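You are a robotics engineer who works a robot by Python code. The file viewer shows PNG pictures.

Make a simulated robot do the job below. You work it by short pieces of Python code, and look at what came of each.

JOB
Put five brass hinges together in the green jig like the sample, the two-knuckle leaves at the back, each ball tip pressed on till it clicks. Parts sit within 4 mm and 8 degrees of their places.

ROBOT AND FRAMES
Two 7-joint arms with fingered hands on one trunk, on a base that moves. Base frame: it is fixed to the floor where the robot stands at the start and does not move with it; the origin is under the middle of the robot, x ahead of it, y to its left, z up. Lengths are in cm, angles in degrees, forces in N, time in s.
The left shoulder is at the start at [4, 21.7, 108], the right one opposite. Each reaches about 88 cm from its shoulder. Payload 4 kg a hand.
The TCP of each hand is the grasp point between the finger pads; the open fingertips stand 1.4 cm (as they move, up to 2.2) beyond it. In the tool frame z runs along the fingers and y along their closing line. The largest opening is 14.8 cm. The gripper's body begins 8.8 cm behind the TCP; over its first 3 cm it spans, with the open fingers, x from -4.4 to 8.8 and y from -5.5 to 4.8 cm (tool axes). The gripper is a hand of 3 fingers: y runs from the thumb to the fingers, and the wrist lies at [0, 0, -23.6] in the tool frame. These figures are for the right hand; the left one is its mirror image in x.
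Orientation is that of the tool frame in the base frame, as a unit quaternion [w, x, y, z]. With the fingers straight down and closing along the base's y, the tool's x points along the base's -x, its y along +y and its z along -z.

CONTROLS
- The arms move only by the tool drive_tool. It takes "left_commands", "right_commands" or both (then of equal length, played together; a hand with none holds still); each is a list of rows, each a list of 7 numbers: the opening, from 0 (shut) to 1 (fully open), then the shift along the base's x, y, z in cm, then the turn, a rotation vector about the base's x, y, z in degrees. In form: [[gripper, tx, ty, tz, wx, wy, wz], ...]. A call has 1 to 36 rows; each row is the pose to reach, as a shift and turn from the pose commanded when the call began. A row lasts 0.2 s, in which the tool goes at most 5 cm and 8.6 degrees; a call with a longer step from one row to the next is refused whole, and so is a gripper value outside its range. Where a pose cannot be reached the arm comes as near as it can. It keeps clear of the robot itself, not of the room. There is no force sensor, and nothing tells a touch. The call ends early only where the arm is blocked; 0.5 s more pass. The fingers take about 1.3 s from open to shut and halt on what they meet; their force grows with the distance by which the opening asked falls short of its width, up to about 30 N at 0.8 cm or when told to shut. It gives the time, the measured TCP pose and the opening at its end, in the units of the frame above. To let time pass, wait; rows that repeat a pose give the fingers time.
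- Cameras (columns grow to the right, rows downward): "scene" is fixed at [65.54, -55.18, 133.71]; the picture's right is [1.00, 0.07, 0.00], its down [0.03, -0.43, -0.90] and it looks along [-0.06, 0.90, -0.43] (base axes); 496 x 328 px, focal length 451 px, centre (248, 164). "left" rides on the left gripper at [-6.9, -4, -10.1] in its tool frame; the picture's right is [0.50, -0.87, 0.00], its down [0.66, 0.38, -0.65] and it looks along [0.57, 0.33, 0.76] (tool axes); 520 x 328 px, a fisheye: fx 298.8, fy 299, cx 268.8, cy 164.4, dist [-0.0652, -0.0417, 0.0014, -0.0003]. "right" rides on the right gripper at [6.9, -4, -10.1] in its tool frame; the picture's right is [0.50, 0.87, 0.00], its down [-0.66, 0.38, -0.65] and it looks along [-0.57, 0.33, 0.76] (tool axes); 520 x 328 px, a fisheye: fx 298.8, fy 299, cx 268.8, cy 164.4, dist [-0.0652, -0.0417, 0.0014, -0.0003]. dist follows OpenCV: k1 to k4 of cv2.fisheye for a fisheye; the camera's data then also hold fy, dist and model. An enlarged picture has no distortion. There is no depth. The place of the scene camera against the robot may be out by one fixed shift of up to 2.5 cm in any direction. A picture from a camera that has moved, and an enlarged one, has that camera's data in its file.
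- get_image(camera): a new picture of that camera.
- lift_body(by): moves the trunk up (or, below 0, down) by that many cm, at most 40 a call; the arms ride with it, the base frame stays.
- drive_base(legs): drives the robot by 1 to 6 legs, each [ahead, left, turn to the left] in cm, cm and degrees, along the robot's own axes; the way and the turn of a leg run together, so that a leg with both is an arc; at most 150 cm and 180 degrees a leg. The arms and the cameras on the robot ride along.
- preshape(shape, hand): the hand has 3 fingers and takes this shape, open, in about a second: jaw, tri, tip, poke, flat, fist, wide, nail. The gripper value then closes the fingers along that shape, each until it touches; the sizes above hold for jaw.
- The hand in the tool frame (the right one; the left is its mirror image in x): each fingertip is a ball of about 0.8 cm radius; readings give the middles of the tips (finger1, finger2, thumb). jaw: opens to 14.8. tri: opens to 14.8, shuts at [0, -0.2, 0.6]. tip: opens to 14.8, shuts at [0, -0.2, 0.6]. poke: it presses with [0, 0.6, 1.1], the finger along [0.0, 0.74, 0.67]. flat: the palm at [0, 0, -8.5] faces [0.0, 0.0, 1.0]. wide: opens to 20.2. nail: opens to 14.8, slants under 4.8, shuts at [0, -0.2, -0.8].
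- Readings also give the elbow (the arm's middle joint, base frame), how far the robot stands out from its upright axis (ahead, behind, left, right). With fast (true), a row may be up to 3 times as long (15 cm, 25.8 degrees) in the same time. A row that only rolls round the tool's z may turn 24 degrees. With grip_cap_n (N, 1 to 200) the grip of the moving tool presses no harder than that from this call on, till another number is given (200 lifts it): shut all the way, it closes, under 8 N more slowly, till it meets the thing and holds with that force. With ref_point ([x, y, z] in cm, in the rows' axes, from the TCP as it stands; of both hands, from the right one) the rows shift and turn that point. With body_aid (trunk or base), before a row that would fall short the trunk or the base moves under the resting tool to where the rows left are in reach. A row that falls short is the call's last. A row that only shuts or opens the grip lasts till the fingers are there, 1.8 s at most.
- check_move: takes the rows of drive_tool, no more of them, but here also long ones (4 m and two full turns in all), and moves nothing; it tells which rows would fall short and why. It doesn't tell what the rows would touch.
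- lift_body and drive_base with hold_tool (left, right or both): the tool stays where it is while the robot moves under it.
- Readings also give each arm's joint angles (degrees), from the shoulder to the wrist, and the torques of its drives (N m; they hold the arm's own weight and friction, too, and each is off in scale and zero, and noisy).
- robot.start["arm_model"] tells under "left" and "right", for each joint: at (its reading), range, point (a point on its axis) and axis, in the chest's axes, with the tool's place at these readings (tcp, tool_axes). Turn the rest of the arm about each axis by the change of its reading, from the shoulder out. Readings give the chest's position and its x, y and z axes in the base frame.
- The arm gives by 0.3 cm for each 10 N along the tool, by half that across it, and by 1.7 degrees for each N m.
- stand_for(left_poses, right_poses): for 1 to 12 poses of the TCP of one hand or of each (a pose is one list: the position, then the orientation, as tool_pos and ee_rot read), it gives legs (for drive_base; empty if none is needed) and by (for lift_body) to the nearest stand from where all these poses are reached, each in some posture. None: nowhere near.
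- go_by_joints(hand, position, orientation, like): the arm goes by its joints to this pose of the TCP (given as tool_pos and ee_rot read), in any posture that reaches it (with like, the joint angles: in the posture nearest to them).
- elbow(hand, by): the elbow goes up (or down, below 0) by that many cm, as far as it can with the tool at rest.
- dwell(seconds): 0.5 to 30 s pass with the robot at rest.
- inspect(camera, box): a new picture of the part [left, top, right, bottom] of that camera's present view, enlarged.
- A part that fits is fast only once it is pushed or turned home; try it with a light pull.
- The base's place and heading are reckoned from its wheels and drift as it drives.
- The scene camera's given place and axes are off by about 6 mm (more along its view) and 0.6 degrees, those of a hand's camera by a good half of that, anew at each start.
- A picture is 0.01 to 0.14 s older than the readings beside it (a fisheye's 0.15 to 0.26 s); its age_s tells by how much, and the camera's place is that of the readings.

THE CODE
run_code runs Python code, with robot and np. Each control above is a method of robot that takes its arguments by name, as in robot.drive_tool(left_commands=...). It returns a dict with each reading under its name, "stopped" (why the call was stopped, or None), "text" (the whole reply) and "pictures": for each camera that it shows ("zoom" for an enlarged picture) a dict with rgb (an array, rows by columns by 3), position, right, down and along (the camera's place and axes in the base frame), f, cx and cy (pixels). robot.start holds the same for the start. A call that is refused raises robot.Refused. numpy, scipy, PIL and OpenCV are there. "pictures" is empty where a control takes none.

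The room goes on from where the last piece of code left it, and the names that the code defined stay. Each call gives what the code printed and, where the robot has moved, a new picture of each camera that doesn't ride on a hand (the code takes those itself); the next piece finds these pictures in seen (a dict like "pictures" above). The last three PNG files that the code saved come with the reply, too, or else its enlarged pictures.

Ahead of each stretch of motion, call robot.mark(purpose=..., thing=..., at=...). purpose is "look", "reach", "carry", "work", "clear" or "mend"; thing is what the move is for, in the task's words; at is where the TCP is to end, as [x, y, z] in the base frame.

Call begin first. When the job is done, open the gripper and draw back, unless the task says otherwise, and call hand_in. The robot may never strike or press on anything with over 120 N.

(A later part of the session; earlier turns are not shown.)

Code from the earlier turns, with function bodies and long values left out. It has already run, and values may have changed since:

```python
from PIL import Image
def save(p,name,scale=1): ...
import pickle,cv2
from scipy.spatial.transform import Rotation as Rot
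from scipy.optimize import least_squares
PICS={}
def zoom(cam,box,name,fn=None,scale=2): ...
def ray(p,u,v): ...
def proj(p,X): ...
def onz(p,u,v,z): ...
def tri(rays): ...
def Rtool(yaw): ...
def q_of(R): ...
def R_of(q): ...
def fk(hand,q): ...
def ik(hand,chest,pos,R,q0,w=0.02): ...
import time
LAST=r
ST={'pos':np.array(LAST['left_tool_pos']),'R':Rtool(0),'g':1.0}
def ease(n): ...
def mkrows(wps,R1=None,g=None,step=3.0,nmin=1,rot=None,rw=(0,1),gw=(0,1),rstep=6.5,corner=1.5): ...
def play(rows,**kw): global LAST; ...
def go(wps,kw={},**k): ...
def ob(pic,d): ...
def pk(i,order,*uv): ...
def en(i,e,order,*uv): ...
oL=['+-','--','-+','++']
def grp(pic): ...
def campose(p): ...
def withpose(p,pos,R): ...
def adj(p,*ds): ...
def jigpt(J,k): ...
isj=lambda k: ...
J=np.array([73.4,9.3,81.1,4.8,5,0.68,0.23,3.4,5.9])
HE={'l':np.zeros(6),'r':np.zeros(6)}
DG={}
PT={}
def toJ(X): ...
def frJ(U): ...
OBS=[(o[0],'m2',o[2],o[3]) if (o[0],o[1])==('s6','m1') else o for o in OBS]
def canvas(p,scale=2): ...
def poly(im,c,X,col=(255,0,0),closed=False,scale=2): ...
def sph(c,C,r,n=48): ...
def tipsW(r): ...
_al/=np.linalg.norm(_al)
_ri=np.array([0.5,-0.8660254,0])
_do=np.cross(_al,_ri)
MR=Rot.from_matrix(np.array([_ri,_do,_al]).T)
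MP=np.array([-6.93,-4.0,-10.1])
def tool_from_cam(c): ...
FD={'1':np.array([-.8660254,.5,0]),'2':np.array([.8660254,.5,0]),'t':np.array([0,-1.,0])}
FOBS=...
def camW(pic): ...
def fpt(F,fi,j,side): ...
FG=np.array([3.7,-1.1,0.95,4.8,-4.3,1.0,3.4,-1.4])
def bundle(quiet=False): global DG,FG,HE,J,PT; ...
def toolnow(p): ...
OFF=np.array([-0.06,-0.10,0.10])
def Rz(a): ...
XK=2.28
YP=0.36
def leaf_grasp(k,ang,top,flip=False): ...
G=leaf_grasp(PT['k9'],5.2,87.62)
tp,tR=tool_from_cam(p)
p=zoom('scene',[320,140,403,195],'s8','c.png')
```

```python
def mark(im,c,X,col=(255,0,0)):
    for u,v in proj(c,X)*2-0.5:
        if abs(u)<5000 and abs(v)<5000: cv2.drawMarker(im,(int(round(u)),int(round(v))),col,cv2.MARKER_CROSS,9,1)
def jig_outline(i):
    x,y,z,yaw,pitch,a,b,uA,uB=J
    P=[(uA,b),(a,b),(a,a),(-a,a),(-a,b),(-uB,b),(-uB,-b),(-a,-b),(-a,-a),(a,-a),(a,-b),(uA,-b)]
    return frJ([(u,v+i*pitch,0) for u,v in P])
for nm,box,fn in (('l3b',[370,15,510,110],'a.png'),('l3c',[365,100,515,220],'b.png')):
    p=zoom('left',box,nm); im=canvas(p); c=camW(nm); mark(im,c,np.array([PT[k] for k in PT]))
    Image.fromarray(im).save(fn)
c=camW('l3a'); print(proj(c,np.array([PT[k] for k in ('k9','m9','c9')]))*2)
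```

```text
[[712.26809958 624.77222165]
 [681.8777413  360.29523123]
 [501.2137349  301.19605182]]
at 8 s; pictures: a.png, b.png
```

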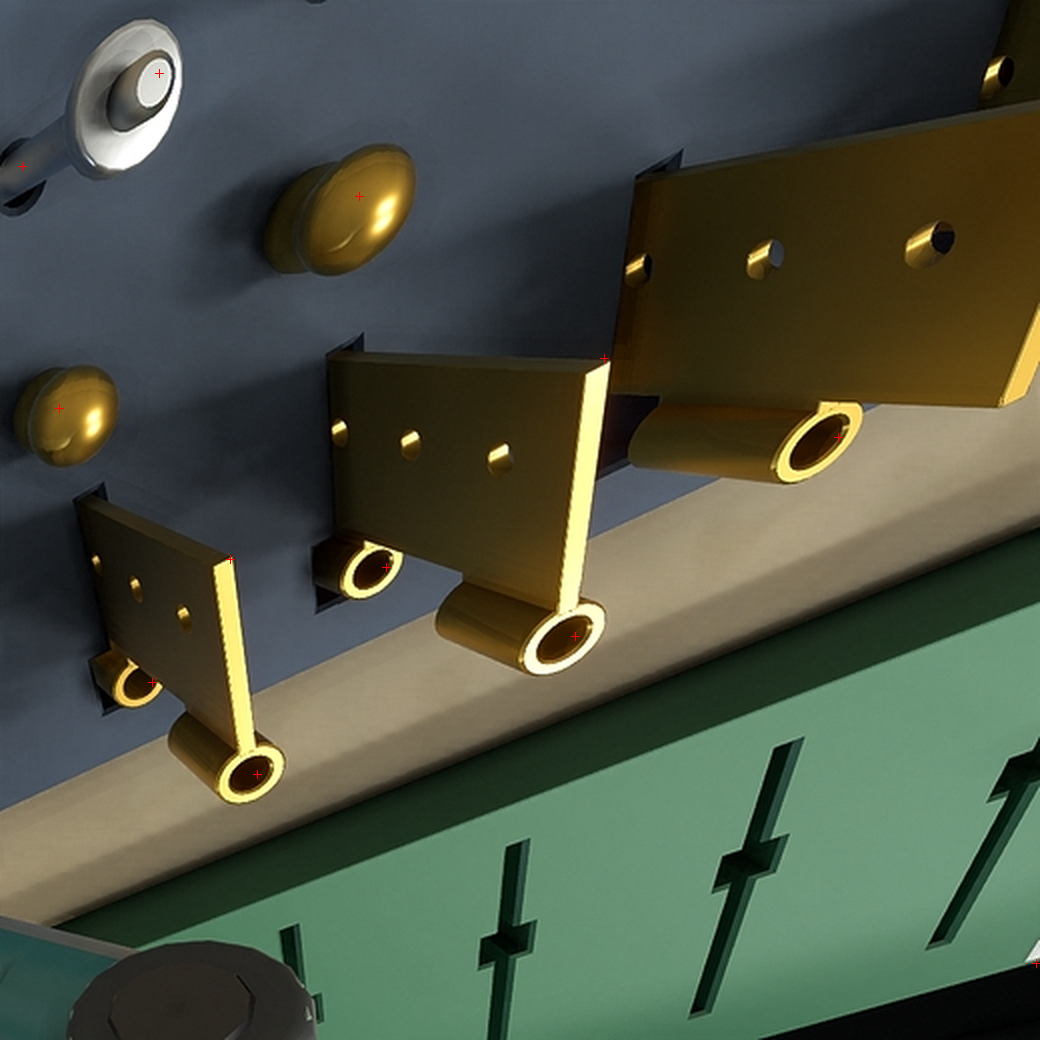

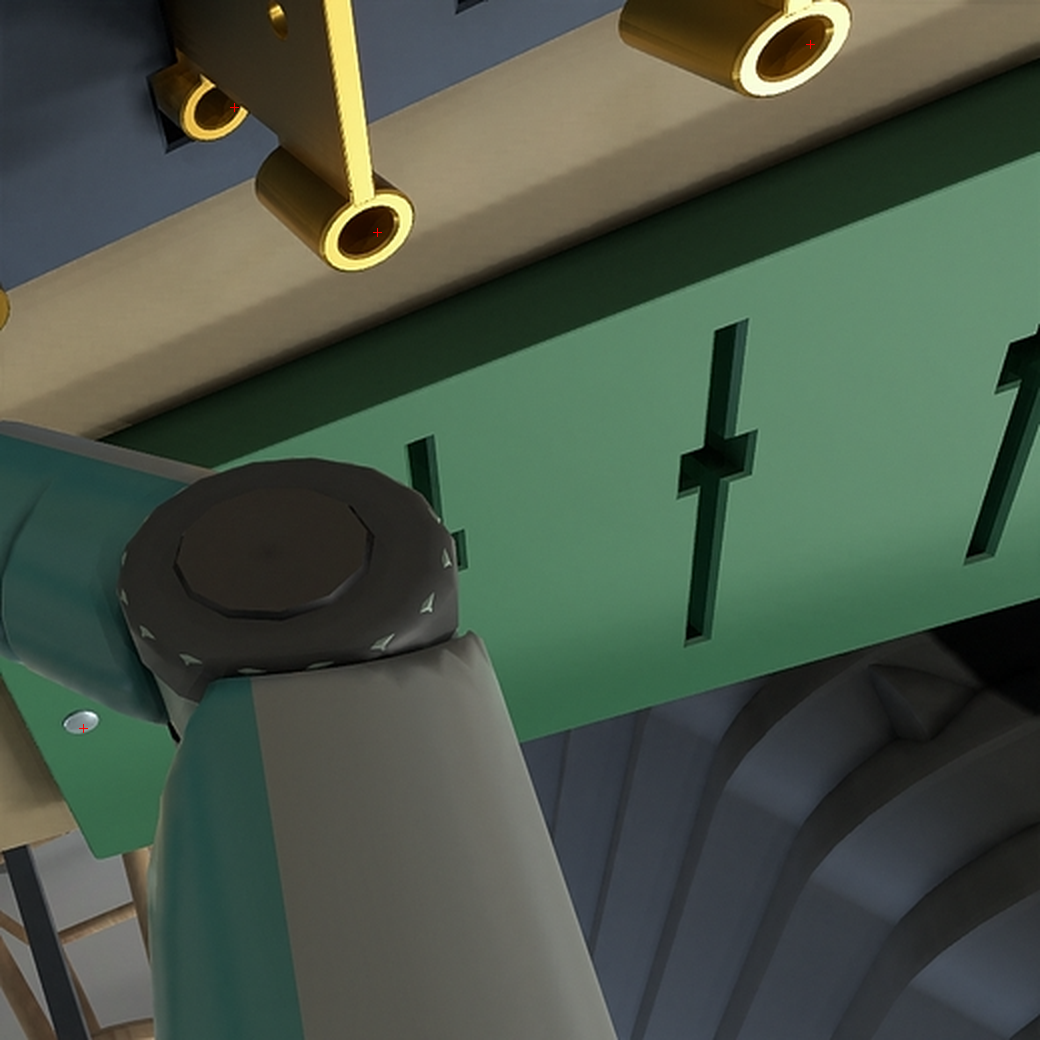

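```python
ob('l3a',{'k9':(707,614),'m9':(686,351),'c9':(504,297)})
ob('l3b',{'k7':(250,773),'m7':(137,683),'k6':(564,638),'m6':(371,570),'k5':(819,442),'c7':(222,562),'c6':(598,367),'b4':(75,412),
 **pk(4,oL,(537,919),(533,951),(477,969),(481,939)),**en(4,'E','-+',(529,838),(505,846)),**pk(3,oL,(790,833),(779,868),(711,893),(721,858)),**en(3,'E','-+',(803,737),(775,745)),**en(3,'F','-+',(711,1012),(688,1020)),**en(2,'F','-+',(948,942),(925,950))})
ob('l3c',{**pk(4,oL,(758,429),(752,474),(677,499),(680,455)),**en(4,'E','-+',(749,318),(714,329)),**en(4,'F','-+',(710,640),(684,647)),**en(3,'F','-+',(992,558),(963,565)),'screwF':(81,722),**en(5,'E','-+',(435,434),(404,443))})
t0=time.time(); bundle(); print(time.time()-t0)
for k in ['k9','c9','m9','k8','c8','k7','m7','c7','k6','m6','c6','sA','sB']: print(k,PT[k].round(2),toJ(PT[k]).round(2))
tp,tR=tool_from_cam(adj(PICS['l3a'],DG['l3'])); print(tp,tp-ST['pos'],np.degrees((tR*ST['R'].inv()).as_rotvec()))
for nm,fn in (('s8','b.png'),):
    im=canvas(PICS[nm]); c=camW(nm)
    for d in FD.values(): poly(im,c,sph(c,tp+tR.apply(d*2.1+[0,0,0.6]),0.8),(255,255,0),True)
    Image.fromarray(im).save(fn)
print(LAST['left_fingertips'],LAST['chest position'])
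```

```text
rms px 9.56 [('l1a', 'screwF', [-3.3, 2.3]), ('l2b', 'k5', [-54.3, 12.3]), ('l2b', 'k6', [-27.6, 5.9]), ('l2a', 'k9', [-51.7, 4.3]), ('l2a', 'm9', [-60.3, 6.7]), ('l2a', 'k7', [-3.8, 1.5]), ('l2a', 'c9', [-39.2, -9.2]), ('l2a', 'c7', [-9.4, -0.5]), ('r1b', 'k5', [15.5, 1.4]), ('r1b', 'k6', [7.6, 1.3]), ('r1b', 'm6', [11.0, 1.1]), ('r1b', 'm7', [8.3, 1.4]), ('r1b', 'c6', [6.5, -1.1]), ('s4', 'c9', [-0.9, 18.6]), ('s4', 'c6', [-4.0, -1.9]), ('l2e', 'P4-+', [2.8, -3.3]), ('l2e', 'P4++', [4.0, 0.0]), ('l2e', 'E5+', [3.1, -3.2]), ('l3a', 'k9', [2.9, -2.9]), ('l3a', 'm9', [2.7, -10.1]), ('l3a', 'c9', [1.3, 2.8]), ('l3b', 'k7', [28.3, -0.8]), ('l3b', 'm7', [0.3, -14.2]), ('l3b', 'k6', [1.2, -13.5]), ('l3b', 'm6', [0.1, -28.0]), ('l3b', 'k5', [0.8, -48.4]), ('l3b', 'c7', [4.3, 9.0]), ('l3b', 'c6', [-0.2, -5.5]), ('l3b', 'P4+-', [-21.0, 5.2]), ('l3b', 'P4--', [-16.4, 3.3]), ('l3b', 'P4-+', [-17.5, 3.2]), ('l3b', 'P4++', [-22.9, 4.8]), ('l3b', 'E4-', [-34.0, 10.7]), ('l3b', 'E4+', [-34.6, 11.3]), ('l3b', 'P3--', [4.3, 0.9]), ('l3b', 'P3++', [-4.2, 0.8]), ('l3b', 'E3-', [-12.4, 3.4]), ('l3b', 'E3+', [-15.6, 5.6]), ('l3b', 'F3-', [19.5, -4.8]), ('l3b', 'F3+', [18.0, -5.5]), ('l3b', 'F2-', [61.2, -9.7]), ('l3b', 'F2+', [55.6, -9.5]), ('l3c', 'P4+-', [-28.6, 7.0]), ('l3c', 'P4--', [-22.1, 3.7]), ('l3c', 'P4-+', [-24.2, 3.3]), ('l3c', 'P4++', [-30.4, 7.1]), ('l3c', 'E4-', [-47.4, 14.9]), ('l3c', 'E4+', [-47.0, 15.6]), ('l3c', 'F4-', [0.6, -6.8]), ('l3c', 'F4+', [-0.3, -6.8]), ('l3c', 'F3-', [27.8, -7.7]), ('l3c', 'F3+', [24.6, -6.8]), ('l3c', 'screwF', [79.6, -38.4]), ('l3c', 'E5-', [-51.6, 15.6]), ('l3c', 'E5+', [-49.2, 15.9]), ('l2d', 'f1m', [0.7, 0.2]), ('l2f', 'f1d', [0.3, -0.1]), ('l2e', 'ftd', [-0.3, -0.5]), ('s7', 'f2d', [0.0, 0.5]), ('s7', 'f2m', [-0.5, -0.0]), ('s7',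 'f1d', [0.2, -0.3]), ('s7', 'f1m', [-0.2, -0.1]), ('s7', 'ftd', [0.5, -0.1]), ('l2c', 'far', [-0.0, 0.0])]
J [74.139  9.661 82.281  5.589  5.048  0.607  0.238  3.576  5.768] FG [ 3.98 -1.36  0.81  5.26 -4.55  0.86  3.36 -1.73]
HE {'l': array([ 0.15, -0.2 ,  0.52, -0.16,  0.06, -0.69]), 'r': array([-0.41,  0.13, -0.71, -0.19,  0.39, -0.14])}
DG {'l1': array([-0.01,  0.01,  0.05, -0.13, -0.  , -0.31]), 'l2': array([-0.96,  0.45,  0.28,  0.43,  0.76, -0.24]), 'l3': array([  0.99,  -1.86,  -1.18,  -7.18, -11.06,   2.92]), 'r1': array([-0.09,  0.03, -0.06, -0.19,  0.39, -0.14]), 's': array([ 1.85, -1.5 , -1.06,  0.1 , -0.88, -0.35])}
135.8966076374054
k9 [83.98 43.15 86.94] [13.05 32.38  4.66]
c9 [87.45 43.26 86.12] [16.52 32.15  3.84]
m9 [84.02 43.64 82.35] [13.14 32.86  0.07]
k8 [84.08 37.84 85.7 ] [12.63 27.08  3.42]
c8 [87.49 38.32 87.6 ] [16.08 27.22  5.32]
k7 [84.54 33.75 87.5 ] [12.7  22.96  5.22]
m7 [84.72 34.95 82.55] [12.99 24.14  0.27]
c7 [88.   34.19 87.43] [16.18 23.07  5.15]
k6 [85.09 30.61 86.98] [12.94 19.78  4.7 ]
m6 [85.14 31.07 82.43] [13.03 20.24  0.15]
c6 [88.33 30.64 87.25] [16.17 19.5   4.97]
sA [77.54  9.95 86.72] [ 3.41 -0.04  4.44]
sB [70.75  9.25 86.76] [-3.41 -0.08  4.48]
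[87.5331125  42.4123081  90.53531059] [1.3615914  0.96767236 0.91531059] [ 8.6524065   3.93079872 -9.21142421]
[[-1.71, 0.9, 0.6], [1.79, 0.97, 0.57], [0.01, -1.96, 0.62]] [33.44, 0.14, 107.86]
at 8 s; pictures: b.png
```

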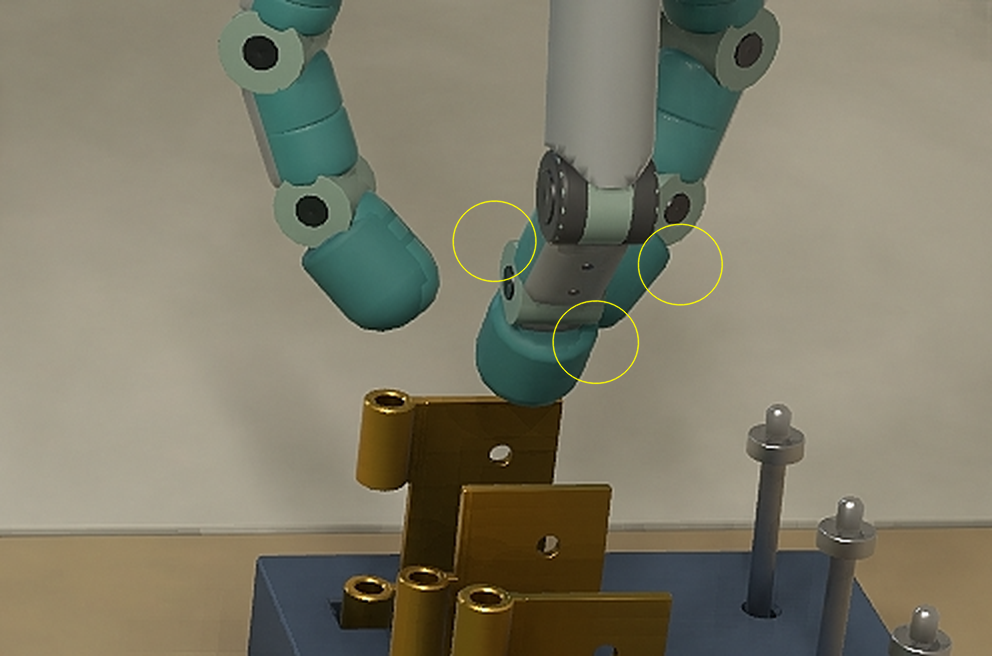

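```python
OBS=[(o[0],o[1][0]+str(int(o[1][1])-1)+o[1][2:],o[2],o[3]) if o[0] in('l3b','l3c') and isj(o[1]) else o for o in OBS]
J=np.array([74.062,9.392,82.332,5.035,4.983,0.602,0.238,3.529,5.699]);FG=np.array([3.91,-1.15,0.82,5.16,-4.3,0.89,3.31,-1.6])
HE={'l':np.array([0.13,-0.22,0.85,0.29,0.14,-0.36]),'r':np.array([-0.09,0.02,-0.64,0,0,0])};DG={'s':np.array([1.26,-1.5,-0.45,-0.03,-0.36,0])};PT={}
for n in sorted({o[1] for o in OBS if not isj(o[1])}): PT[n]=tri([ray(camW(o[0]),o[2],o[3]) for o in OBS if o[1]==n])[0]
t0=time.time(); bundle(); print(time.time()-t0)
for k in ['k9','c9','m9','k8','c8','k7','m7','c7','k6','m6','c6','sA','sB']: print(k,PT[k].round(2),toJ(PT[k]).round(2))
tp,tR=tool_from_cam(adj(PICS['l3a'],DG['l3'])); print(tp,tp-ST['pos'],np.degrees((tR*ST['R'].inv()).as_rotvec()))
for nm,fn in (('s8','b.png'),):
    im=canvas(PICS[nm]); c=camW(nm)
    for d in FD.values(): poly(im,c,sph(c,tp+tR.apply(d*2.03+[0,0,0.6]),0.8),(255,255,0),True)
    Image.fromarray(im).save(fn)
```

```text
rms px 0.55 [('l3b', 'P2--', [-2.3, 2.0]), ('l2d', 'f1m', [-0.3, 0.2]), ('l2f', 'f1d', [-0.8, 0.6]), ('l2e', 'ftd', [0.2, 0.2]), ('s7', 'f2d', [0.2, 0.5]), ('s7', 'f2m', [0.2, 0.1]), ('s7', 'f1d', [0.0, -0.2]), ('s7', 'f1m', [0.2, 0.1]), ('s7', 'ftd', [-0.4, 0.0]), ('l2c', 'far', [0.6, 0.0])]
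J [74.011  9.276 82.165  5.063  5.006  0.608  0.241  3.546  5.73 ] FG [ 3.93 -1.23  0.82  5.18 -4.4   0.89  3.32 -1.64]
HE {'l': array([ 0.13, -0.22,  0.8 ,  0.26,  0.15, -0.39]), 'r': array([-0.2 , -0.08, -0.78, -0.06,  0.  ,  0.06])}
DG {'l1': array([ 0.03, -0.03,  0.08, -0.01,  0.09,  0.11]), 'l2': array([-0.02,  0.01,  0.02,  0.06, -0.04, -0.07]), 'l3': array([-0.03,  0.01, -0.1 , -0.08, -0.04, -0.05]), 'r1': array([-0.05, -0.02, -0.06, -0.06,  0.  ,  0.06]), 's': array([ 1.15, -1.4 , -0.85, -0.03, -0.37, -0.03])}
45.360315799713135
k9 [83.85 40.84 87.47] [12.59 30.57  5.3 ]
c9 [87.2  41.12 87.48] [15.95 30.56  5.31]
m9 [83.84 40.78 83.26] [12.57 30.51  1.09]
k8 [84.16 37.   85.59] [12.55 26.72  3.43]
c8 [87.54 37.43 87.49] [15.96 26.85  5.33]
k7 [84.56 32.86 87.45] [12.59 22.56  5.29]
m7 [84.54 32.88 83.22] [12.57 22.58  1.05]
c7 [87.92 33.17 87.49] [15.96 22.57  5.33]
k6 [84.91 28.85 87.45] [12.58 18.54  5.29]
m6 [84.89 28.87 83.24] [12.57 18.55  1.08]
c6 [88.28 29.17 87.48] [15.97 18.56  5.31]
sA [77.4   9.53 86.58] [ 3.4  -0.04  4.41]
sB [70.64  8.95 86.59] [-3.39 -0.03  4.42]
[85.87584894 41.57178731 89.74947137] [-0.29567216  0.12715157  0.12947137] [-0.13395497  0.23436872  0.26503386]
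at 8 s; pictures: b.png
```

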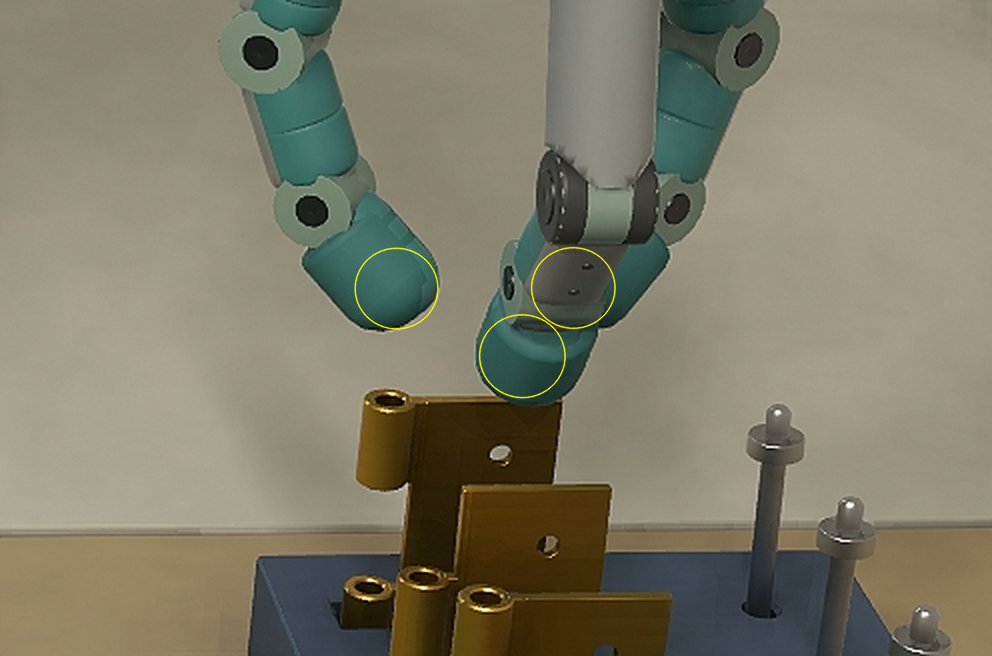

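```python
G=leaf_grasp(PT['k9']-[0,0.01,0],5.0,87.47); OFF=tp-ST['pos']; print(G,OFF)
robot.mark(purpose='reach',thing='two-knuckle leaf',at=G.tolist())
r=go([G-OFF+[0,0,1.7],G-OFF],nmin=5)
p=zoom('left',[185,60,345,220],'l4a','a.png')
tp,tR=tool_from_cam(p); print(tp,tp-G,tp-ST['pos'],np.degrees((tR*ST['R'].inv()).as_rotvec()))
c=camW('l4a'); print(proj(c,np.array([PT[k] for k in ('k9','m9','c9')]))*2)
p=zoom('scene',[320,150,403,205],'s9','b.png')
```

```text
[86.08954615 41.3883644  87.17      ] [-0.29567216  0.12715157  0.12947137]
t=9.7 stop=None cmd=[86.39 41.26 87.04] read-cmd=[-0.2  -0.09  0.18] rot=[-0.12  0.11  0.36] w=2.63 q=[ 100   56 -101   83 -118  107  -93]
[86.17482971 41.42236648 87.00813625] [ 0.08528356  0.03400208 -0.16186375] [-0.2103886   0.16115365 -0.03239238] [-0.18802268  0.23027055  0.24125716]
[[730.26021299 884.58419178]
 [699.67961719 539.85638038]
 [495.68224508 560.83981921]]
at 10 s; pictures: scene, a.png, b.png
```

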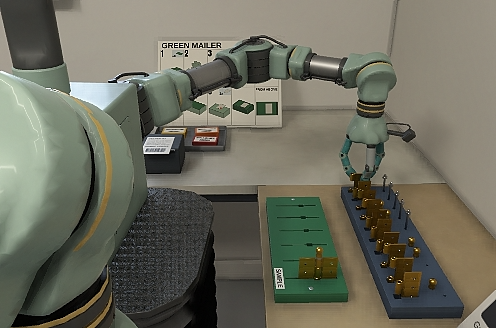

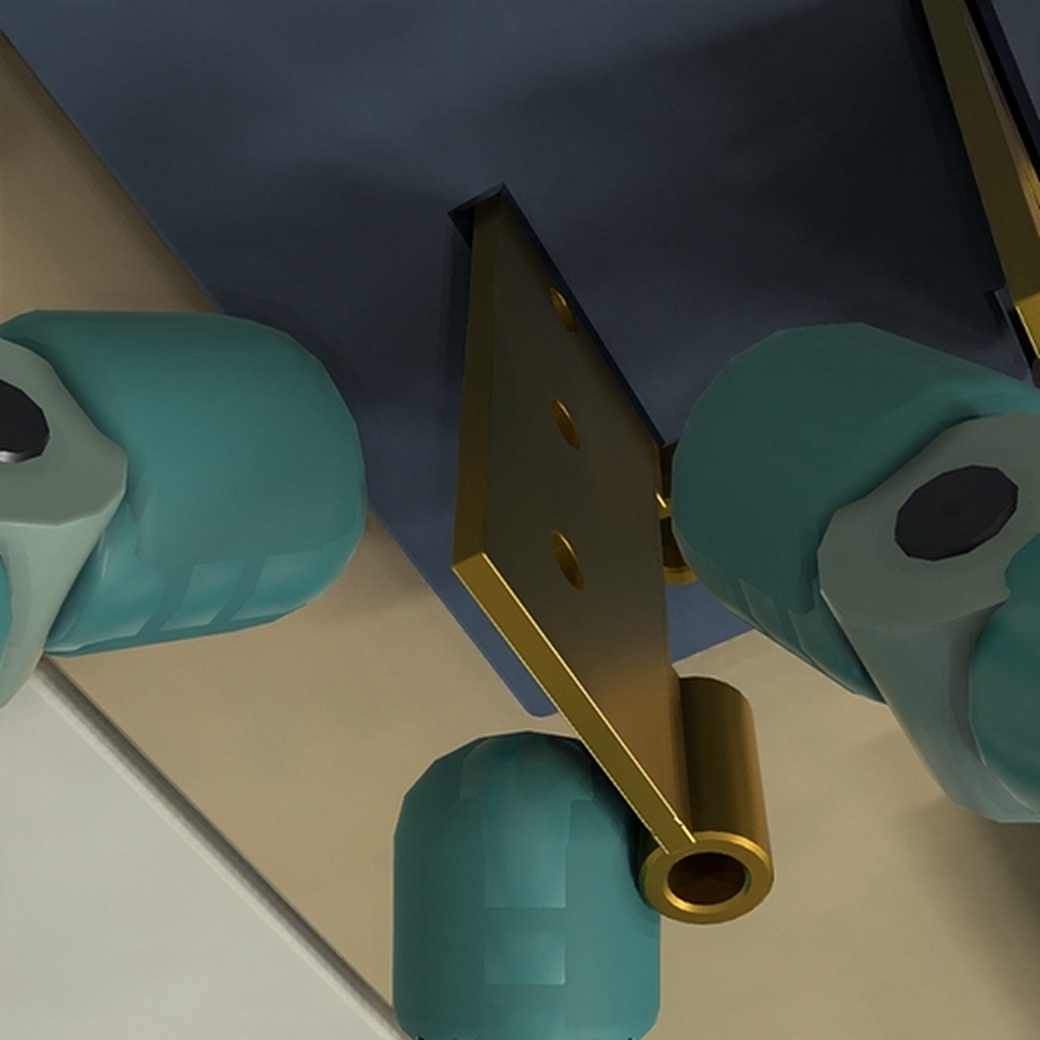

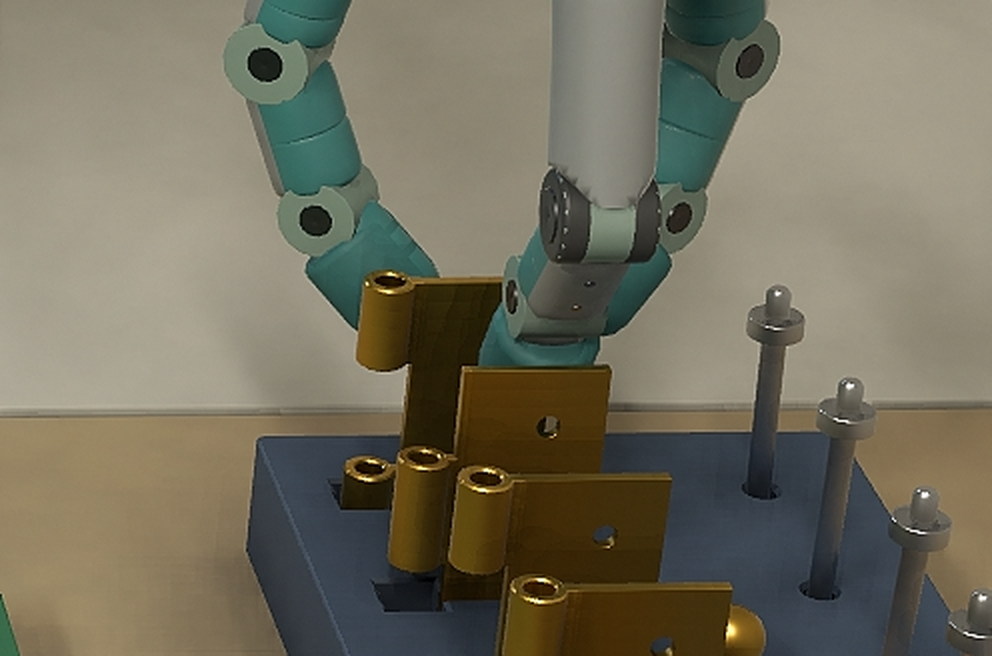

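```python
lib=r'''
import numpy as np, cv2
from scipy.ndimage import map_coordinates, gaussian_filter
DIM=dict(W=3.39,t=0.22,H=6.0,R=0.47,rb=0.27,la=1.78,gap=0.1,x0=0.55,hx=2.1,hr=0.2,hz=[1.2,3.0,4.8],ch=0.08)
def seg(a,b,ds=0.15,trim=0.06):
    a=np.array(a,float);b=np.array(b,float);L=np.linalg.norm(b-a);n=max(2,int(L/ds))
    t=np.linspace(trim/L,1-trim/L,n) if L>2*trim else np.array([.5])
    return a+np.outer(t,b-a),np.tile((b-a)/L,(len(t),1))
def circ(c,r,ax='z',n=24):
    t=np.linspace(0,2*np.pi,n,endpoint=False);C,S,Z=np.cos(t),np.sin(t),0*t
    if ax=='z': return np.array(c)+r*np.c_[C,S,Z],np.c_[-S,C,Z]
    return np.array(c)+r*np.c_[C,Z,S],np.c_[-S,Z,C]
def cylsil(o,r,z0,z1,ds=0.15):
    d=np.hypot(o[0],o[1]);a=np.arctan2(o[1],o[0]);b=np.arccos(min(r/d,1))
    return [seg([r*np.cos(a+s*b),r*np.sin(a+s*b),z0],[r*np.cos(a+s*b),r*np.sin(a+s*b),z1],ds) for s in(1,-1)]
def cat(L,pol=0):
    P=np.concatenate([l[0] for l in L]);T=np.concatenate([l[1] for l in L]);return P,T,np.full(len(P),pol)
def knuckles(kind):
    D=DIM
    return [(0,-D['la']),(-D['H']+D['la'],-D['H'])] if kind=='A' else [(-D['la']-D['gap'],-D['H']+D['la']+D['gap'])]
def inside_leaf(kind,X,m=0.0):
    D=DIM;x,y,z=X[...,0],X[...,1],X[...,2]
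    s=(x>D['x0']-m)&(x<D['W']+m)&(abs(y)<D['t']/2+m)&(z<m)&(z>-D['H']-m)
    rr=np.hypot(x,y)
    for a,b in knuckles(kind): s|=(rr<D['R']+m)&(z<a+m)&(z>b-m)
    return s
def march(P,o,fn,Lmax=6.0,ds=0.04,s0=0.06):
    d=o-P;d/=np.linalg.norm(d,axis=1)[:,None];s=np.arange(s0,Lmax,ds)
    return fn(P[:,None]+d[:,None]*s[None,:,None]).any(1)
def gen_leaf(kind,holes=True):
    def g(o):
        D=DIM;W,h,H,R=D['W'],D['t']/2,D['H'],D['R'];L=[]
        for sy in(1,-1):
            L+=[seg([0.6,sy*h,0],[W,sy*h,0]),seg([W,sy*h,0],[W,sy*h,-H]),seg([0.6,sy*h,-H],[W,sy*h,-H])]
        L+=[seg([W,-h,0],[W,h,0],0.05,0.05),seg([W,-h,-H],[W,h,-H],0.05,0.05)]
        sy=1 if o[1]>0 else -1
        if kind=='B': L+=[seg([D['x0'],sy*h,0],[D['x0'],sy*h,-1.7]),seg([D['x0'],sy*h,-4.3],[D['x0'],sy*h,-H])]
        else: L+=[seg([D['x0'],sy*h,-2.0],[D['x0'],sy*h,-4.1])]
        for a,b in knuckles(kind):
            L+=cylsil(o,R,a-0.05,b+0.05)
            for c in (circ([0,0,a-0.04],R),circ([0,0,b+0.04],R),circ([0,0,a-0.04],D['rb'])):
                k=~((c[0][:,0]>0.35)&(abs(c[0][:,1])<0.2));L.append((c[0][k],c[1][k]))
        if holes:
            for z in D['hz']: L.append(circ([D['hx'],sy*h,-z],D['hr'],'y',12))
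        P,T,pol=cat(L)
        def body(X):
            s=inside_leaf(kind,X,-0.012);return s&~(np.hypot(X[...,0],X[...,1])<D['rb']+0.05)|(s&(X[...,2]<P[:,2][:,None]+0.0))
        def body2(X):
            s=inside_leaf(kind,X,-0.015);rr=np.hypot(X[...,0],X[...,1])
            top=np.zeros(s.shape,bool)
            for a,b in knuckles(kind): top|=(X[...,2]>a-0.06)&(X[...,2]<a+0.01)&(rr<0.5)
            return s&~top
        k=~march(P,o,body2,s0=0.03,ds=0.02,Lmax=5)
        return P[k],T[k],pol[k]
    return g
def gen_jig(J,stations=range(6),skip=None):
    def g(o):
        x,y,z,yaw,pitch,a,b,uA,uB=J;c=DIM['ch'];a-=c;b-=c;uA-=c;uB-=c;L=[]
        for i in stations:
            Q=[(uA,b),(a,b),(a,a),(-a,a),(-a,b),(-uB,b),(-uB,-b),(-a,-b),(-a,-a),(a,-a),(a,-b),(uA,-b)]
            for k in range(12):
                p,q=Q[k],Q[(k+1)%12];ln=np.hypot(p[0]-q[0],p[1]-q[1])
                P,T=seg([p[0],p[1]+i*pitch,-c],[q[0],q[1]+i*pitch,-c],0.25 if ln>2 else 0.08,0.06)
                n=np.array([T[0,1],-T[0,0],0]);d=o-P[len(P)//2]
                if d@n>d[2]*1.0: P=P+n*c+[0,0,c]
                L.append((P,T))
        return cat(L,1)
    return g
def prep(p):
    if '_f' not in p:
        im=np.log(p['rgb'].astype(np.float32)+12);p['_f']=np.stack([gaussian_filter(im[...,k],0.7) for k in range(3)],-1)
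    return p['_f']
def samp(F,uv):
    return np.stack([map_coordinates(F[...,k],[uv[...,1]-.5,uv[...,0]-.5],order=1,mode='nearest') for k in range(3)],-1)
def profile(F,uv,n,s,pol):
    t=np.c_[-n[:,1],n[:,0]];Q=uv[:,None]+n[:,None]*s[None,:,None]
    G=sum(samp(F,Q+t[:,None]*k+n[:,None]*0.8)-samp(F,Q+t[:,None]*k-n[:,None]*0.8) for k in(-1.5,0,1.5))/3
    return np.where(pol[:,None]==0,np.linalg.norm(G,axis=-1)/1.7,np.maximum(G.mean(-1)*pol[:,None],0))
def fit_pose(views,gen,pos,R,sig,occ=None,coarse=0.0,sched=(0.12,0.08,0.05,0.035,0.03),pivot=None,prior=None,thr=0.06,cz=0):
    """views: (picture, camera) pairs; the model is moved about pivot; sig: prior sigmas (cm, deg)"""
    pos=np.array(pos,float);piv=pos.copy() if pivot is None else np.array(pivot,float);sig=np.array(sig,float)
    def pose(x):
        dR=Rot.from_rotvec(np.radians(x[3:]));return piv+x[:3]+dR.apply(pos-piv),dR*R
    def pts(x,p,c):
        P0,R0=pose(x);P,T,pol=gen(R0.inv().apply(c['position']-P0))
        X=P0+R0.apply(P);uv=proj(c,X);h,w=p['rgb'].shape[:2];dep=(X-c['position'])@c['along']
        k=(uv[:,0]>4)&(uv[:,0]<w-4)&(uv[:,1]>4)&(uv[:,1]<h-4)&(dep>1)
        P,T,pol,X,uv,dep=P[k],T[k],pol[k],X[k],uv[k],dep[k]
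        if occ is not None and len(P):
            k=~occ(X,c['position']);P,T,pol,X,uv,dep=P[k],T[k],pol[k],X[k],uv[k],dep[k]
        if not len(P): return None
        t=proj(c,X+R0.apply(T)*0.01)-uv;t/=np.linalg.norm(t,axis=1)[:,None]+1e-12
        return P,X,uv,np.c_[-t[:,1],t[:,0]],pol,c['f']/dep
    x=np.zeros(6)
    if coarse>0:
        gs=np.arange(-coarse,coarse+1e-6,0.03);gz=np.arange(-cz,cz+1e-6,0.1) if cz else [0]
        Dg=np.array([(a,b,c_) for a in gs for b in gs for c_ in gz]);S=np.zeros(len(Dg))
        for p,c in views:
            q=pts(x,p,c)
            if q is None: continue
            P,X,uv,n,pol,sc=q;Jn=np.stack([((proj(c,X+e*0.01)-uv)*n).sum(1)/0.01 for e in np.eye(3)],1)
            sh=Dg@Jn.T;m=np.ceil(abs(sh).max())+2;s=np.arange(-m,m+.1,1.0)
            pr=np.minimum(profile(prep(p),uv,n,s,pol),0.5)
            from scipy.ndimage import gaussian_filter1d
            pr=gaussian_filter1d(pr,max(0.5,0.02*np.median(sc)),axis=1)
            S+=pr[np.arange(len(P))[None,:],np.round(sh+m).astype(int)].sum(1)
        x[:3]=Dg[np.argmax(S)]
    for w in sched:
        M=[]
        for p,c in views:
            q=pts(x,p,c)
            if q is None: continue
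            P,X,uv,n,pol,sc=q;wp=np.maximum(w*sc,2.0);m=np.ceil(wp.max())+1;s=np.arange(-m,m+.1,0.5)
            pr=profile(prep(p),uv,n,s,pol);pk_=np.zeros_like(pr,bool);pk_[:,1:-1]=(pr[:,1:-1]>=pr[:,:-2])&(pr[:,1:-1]>pr[:,2:])
            scr=np.minimum(pr,0.6 if pol[0]==0 else 9)*pk_*np.exp(-0.5*(s[None]/wp[:,None]*1.3)**2)*(abs(s[None])<=wp[:,None])
            i=scr.argmax(1);ar=np.arange(len(P));ok=(scr[ar,i]>0)&(pr[ar,i]>thr);i=np.clip(i,1,len(s)-2)
            a,b,c2=pr[ar,i-1],pr[ar,i],pr[ar,i+1];d=s[i]+0.5*np.clip(0.5*(a-c2)/np.minimum(a-2*b+c2,-1e-6),-.5,.5)
            if ok.any(): M.append((c,P[ok],(uv+n*d[:,None])[ok],n[ok],np.maximum(0.7,0.012*sc[ok]),np.sqrt(np.minimum(b[ok]/0.25,1)),len(P),p))
        ks=max(1.0,w/0.04)
        def res(x,raw=False):
            P0,R0=pose(x);E=[((proj(m_[0],P0+R0.apply(m_[1]))-m_[2])*m_[3]).sum(1) for m_ in M]
            if raw: return E
            e=np.concatenate([np.sign(e_)*np.sqrt(np.log1p((e_/m_[4]/ks)**2)+1e-12)*m_[5]*ks*0.6 for e_,m_ in zip(E,M)])
            return np.r_[e,x/sig]
        r=least_squares(res,x,x_scale=np.minimum(sig,[.05,.05,.05,.5,.5,.5]),max_nfev=15);x=r.x
    E=res(x,True);cov=np.linalg.inv(r.jac.T@r.jac)
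    info=dict(x=x,sd=np.sqrt(np.diag(cov)),inl=[(int((abs(e)<1.5*m_[4]).sum()),m_[6]) for e,m_ in zip(E,M)],M=M,E=E)
    return (*pose(x),info)
def draw_fit(im,p,c,gen,pos,R,occ=None,col=(255,0,255),scale=2):
    P,T,pol=gen(R.inv().apply(c['position']-pos));X=pos+R.apply(P)
    if occ is not None: X=X[~occ(X,c['position'])]
    for u,v in proj(c,X)*scale-0.5:
        if 0<u<im.shape[1]-1 and 0<v<im.shape[0]-1: cv2.circle(im,(int(u*16),int(v*16)),18,col,-1,cv2.LINE_AA,4)
def hand_spheres(tp,tR,tips):
    S=[]
    for k,t in enumerate(tips):
        r=np.hypot(t[0],t[1]);d=np.array([t[0],t[1],0])/r
        ch=[(r+0.18,t[2]-0.2),(r+1.65,-1.15),(r*0.6+3.8,-4.3),(3.6,-8.5)] if k<2 else [(r+0.12,t[2]-0.2),(r+1.1,-1.6),(r*0.6+3.8,-4.5),(3.6,-8.5)]
        for (a,b),rad in zip(zip(ch[:-1],ch[1:]),(1.1,1.15,1.35)):
            for f in np.linspace(0,1,8): S.append([*(tp+tR.apply(d*(a[0]+(b[0]-a[0])*f)+[0,0,a[1]+(b[1]-a[1])*f])),rad])
    return np.array(S)
def occ_spheres(S):
    def f(X,o):
        d=X-o;L=np.linalg.norm(d,axis=1);d=d/L[:,None];C=S[:,:3]-o;t=d@C.T
        d2=(C**2).sum(1)[None]-t**2
        return ((d2<S[:,3][None]**2)&(t<L[:,None])&(t>0)).any(1)
    return f
def occ_leaves(leaves):
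    def f(X,o):
        k=np.zeros(len(X),bool)
        for kind,pos,R in leaves:
            Xl=R.inv().apply(X-pos);ol=R.inv().apply(o-pos)
            near=np.linalg.norm(np.cross(Xl-[1.4,0,-3],(ol-Xl)/np.linalg.norm(ol-Xl,axis=1)[:,None]),axis=1)<4
            if near.any(): k[near]|=march(Xl[near],ol,lambda Y:inside_leaf(kind,Y,0.05),Lmax=14,ds=0.08,s0=0.0)
        return k
    return f
def occ_floor(z): return lambda X,o:X[:,2]<z
def occ_any(*fs):
    def f(X,o):
        k=np.zeros(len(X),bool)
        for g in fs: k|=g(X,o)
        return k
    return f
'''
open('lib.py','w').write(lib); exec(lib)
ZT=J[2]+0.5
leafW={}
for i,kind in enumerate('BAABBBAABA'):
    k=PT[f'k{i}']; leafW[i]=(kind,np.array([k[0],k[1],87.47]),Rz(5.06))
p=zoom('left',[185,60,345,220],'l4b')
print(np.abs(p['rgb'].astype(int)-PICS['l4a']['rgb']).mean(), p['position']-PICS['l4a']['position'])
for nm,fn in (('l4b','a.png'),):
    p=PICS[nm];c=camW(nm); tp,tR=tool_from_cam(p)
    occ=occ_any(occ_spheres(hand_spheres(tp,tR,LAST['left_fingertips'])),occ_floor(ZT))
    t0=time.time(); pos,R,inf=fit_pose([(p,c)],gen_leaf('A'),leafW[9][1],leafW[9][2],[.3,.3,.15,2,2,2],occ,coarse=0.3); print(time.time()-t0,inf['x'].round(2),inf['sd'].round(3),inf['inl'])
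    im=canvas(p); draw_fit(im,p,c,gen_leaf('A'),pos,R,occ); Image.fromarray(im).save(fn)
p=PICS['s5'];c=camW('s5');pos,R,inf=fit_pose([(p,c)],gen_leaf('B'),leafW[0][1],leafW[0][2],[.1,.05,.05,2,2,2],occ_floor(ZT)); print(inf['x'].round(2),inf['inl'])
im=canvas(p); draw_fit(im,p,c,gen_leaf('B'),pos,R,occ_floor(ZT)); Image.fromarray(im).save('b.png')
p=PICS['l1a'];c=camW('l1a');pos,R,inf=fit_pose([(p,c)],gen_jig(J),J[:3],Rz(J[3]),[.1,.1,.05,.1,.1,.1]); print(inf['x'].round(3),inf['inl'])
im=canvas(p); draw_fit(im,p,c,gen_jig(J),pos,R); Image.fromarray(im).save('c.png')
```

```text
1.0964928500986193 [0. 0. 0.]
0.4804990291595459 [ 0.06  0.14 -0.02 -0.05 -0.12 -0.17] [0.025 0.008 0.028 0.131 0.26  0.178] [(137, 208)]
[-0.02  0.06  0.09 -1.59 -0.92 -0.67] [(151, 207)]
[-0.002  0.021  0.003 -0.007  0.015 -0.032] [(286, 289)]
at 10 s; pictures: a.png, b.png, c.png
```

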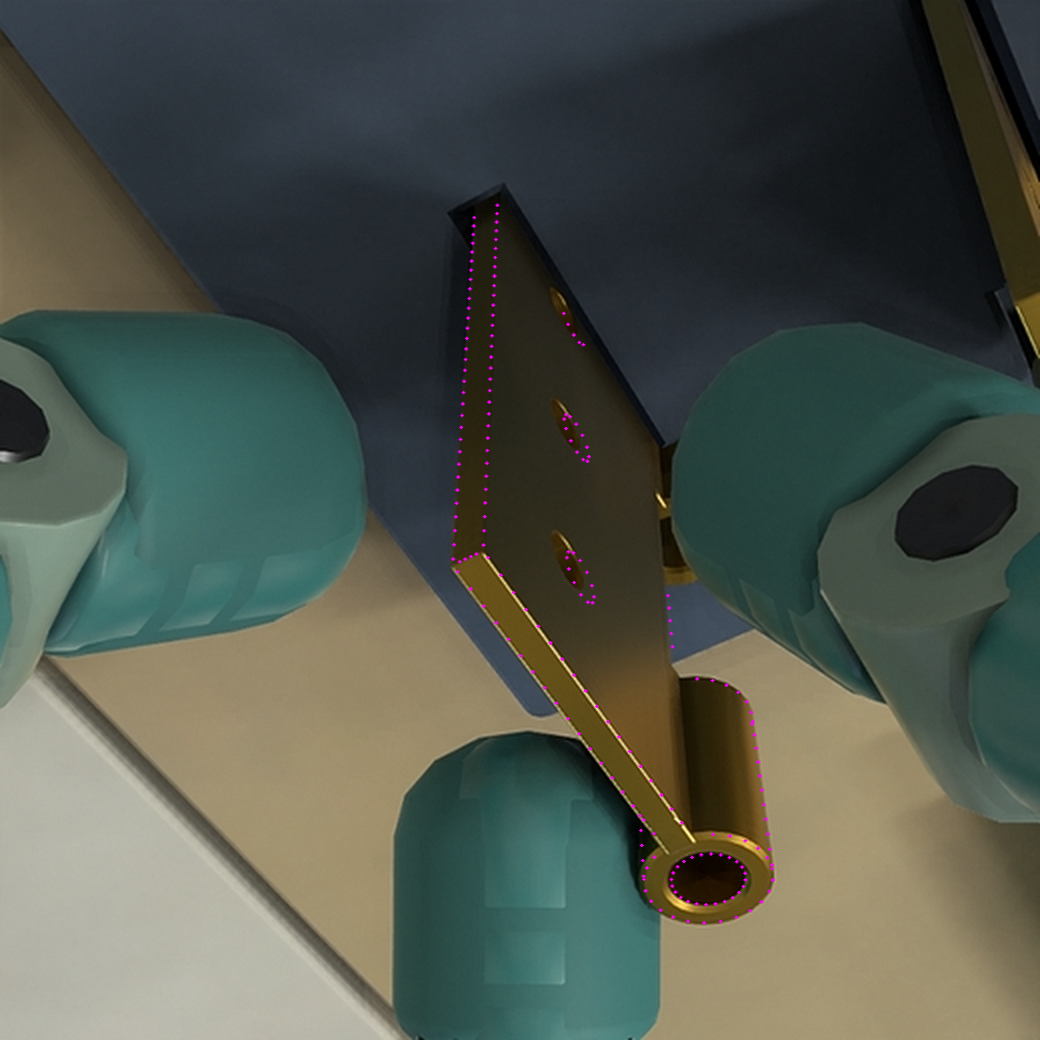

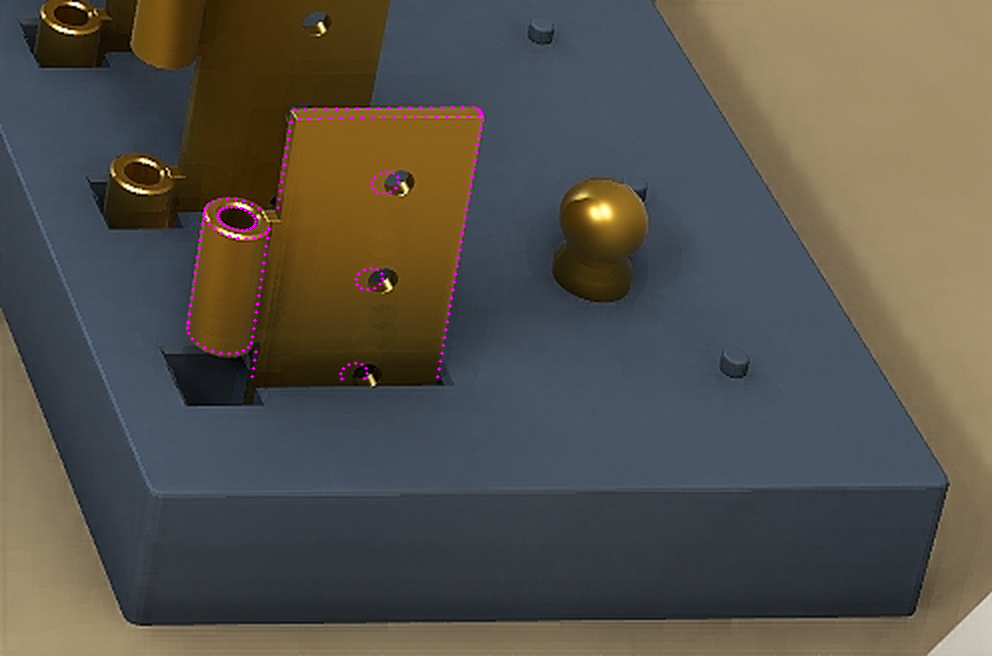

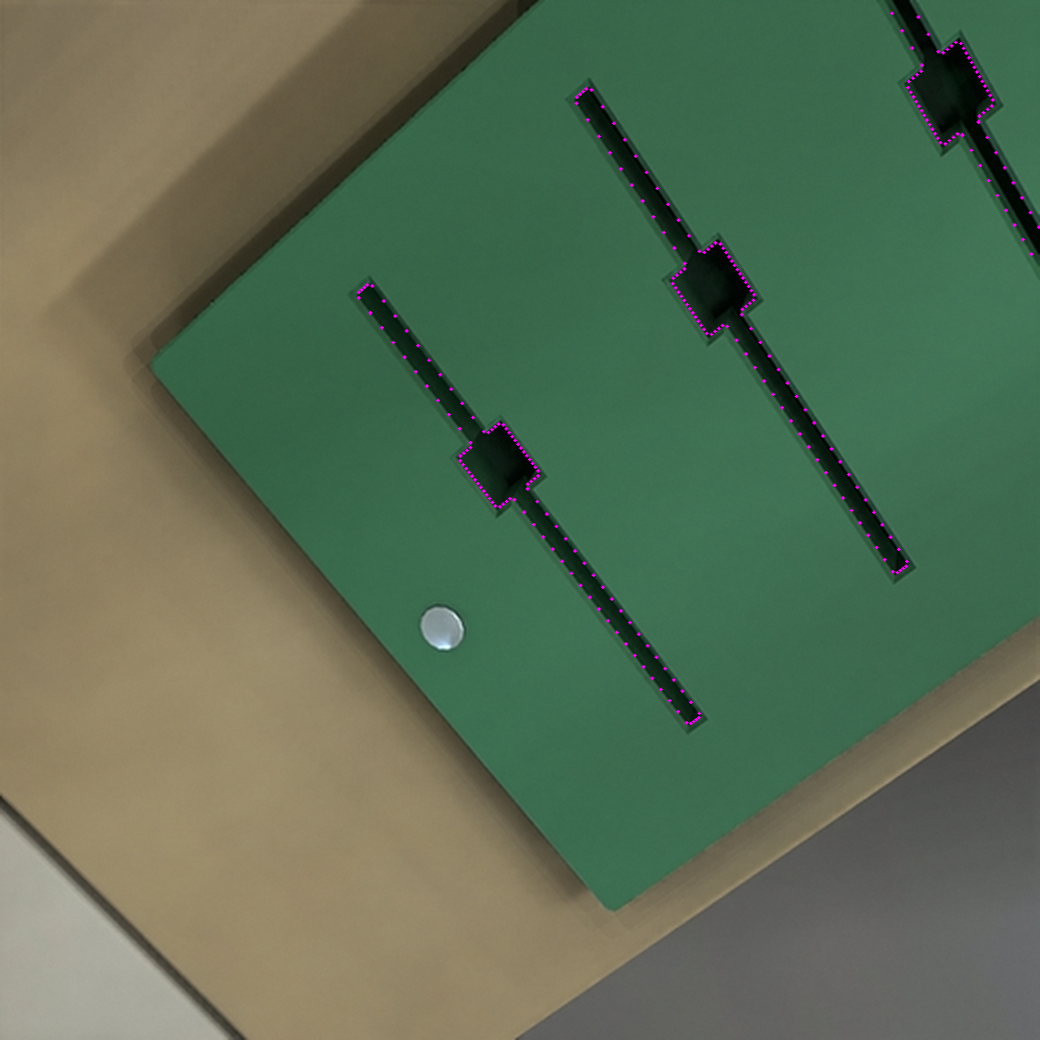

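```python
DIM.update(hx=2.29,x0=0.59,W=3.37)
NP=[20]
def shots(boxes,cam='left'):
    NP[0]+=1; out=[]
    for b,ch in zip(boxes,'abcdefgh'):
        nm=f"{cam[0]}{NP[0]}{ch}"; p=zoom(cam,b,nm); out.append((p,camW(nm)))
    return out
def in_tool(tp,tR,pos,R):
    """pose in a frame at the TCP with the base's axes at tool yaw 0"""
    F=tR*Rtool(0).inv(); return F.inv().apply(pos-tp).round(3),np.degrees((F.inv()*R).as_rotvec()).round(2)
robot.mark(purpose='reach',thing='two-knuckle leaf',at=G.tolist())
r=play([[0,0,0,0,0,0,0]],grip_cap_n=15); print(r['left_fingertips'])
V=shots([[185,60,345,220]]); p,c=V[0]; tp,tR=tool_from_cam(p)
occ=occ_any(occ_spheres(hand_spheres(tp,tR,LAST['left_fingertips'])),occ_floor(ZT))
pos,R,inf=fit_pose(V,gen_leaf('A'),leafW[9][1]+[0.06,0.14,0],leafW[9][2],[.3,.3,.15,2,2,2],occ,coarse=0.3); print(inf['x'].round(2),inf['sd'].round(3),inf['inl'],in_tool(tp,tR,pos,R),tp-ST['pos'])
im=canvas(p); draw_fit(im,p,c,gen_leaf('A'),pos,R,occ); Image.fromarray(im).save('a.png')
p=zoom('scene',[320,150,403,205],'s10','b.png')
```

```text
t=11.2 stop=None cmd=[86.39 41.26 87.04] read-cmd=[-0.19 -0.08  0.16] rot=[-0.12  0.11  0.36] w=0.32 q=[ 100   56 -101   83 -118  107  -93]
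[[-0.5, 0.38, 0.46], [0.57, 0.43, 0.49], [0.02, -0.88, 0.48]]
[ 0.01 -0.14  0.21  1.28 -0.39  0.26] [0.02  0.009 0.023 0.102 0.188 0.164] [(109, 144)] (array([-2.316, -0.39 ,  0.677]), array([ 1.41, -0.72,  0.3 ])) [-0.19489252  0.17333001 -0.04564554]
at 11 s; pictures: scene, a.png, b.png
```

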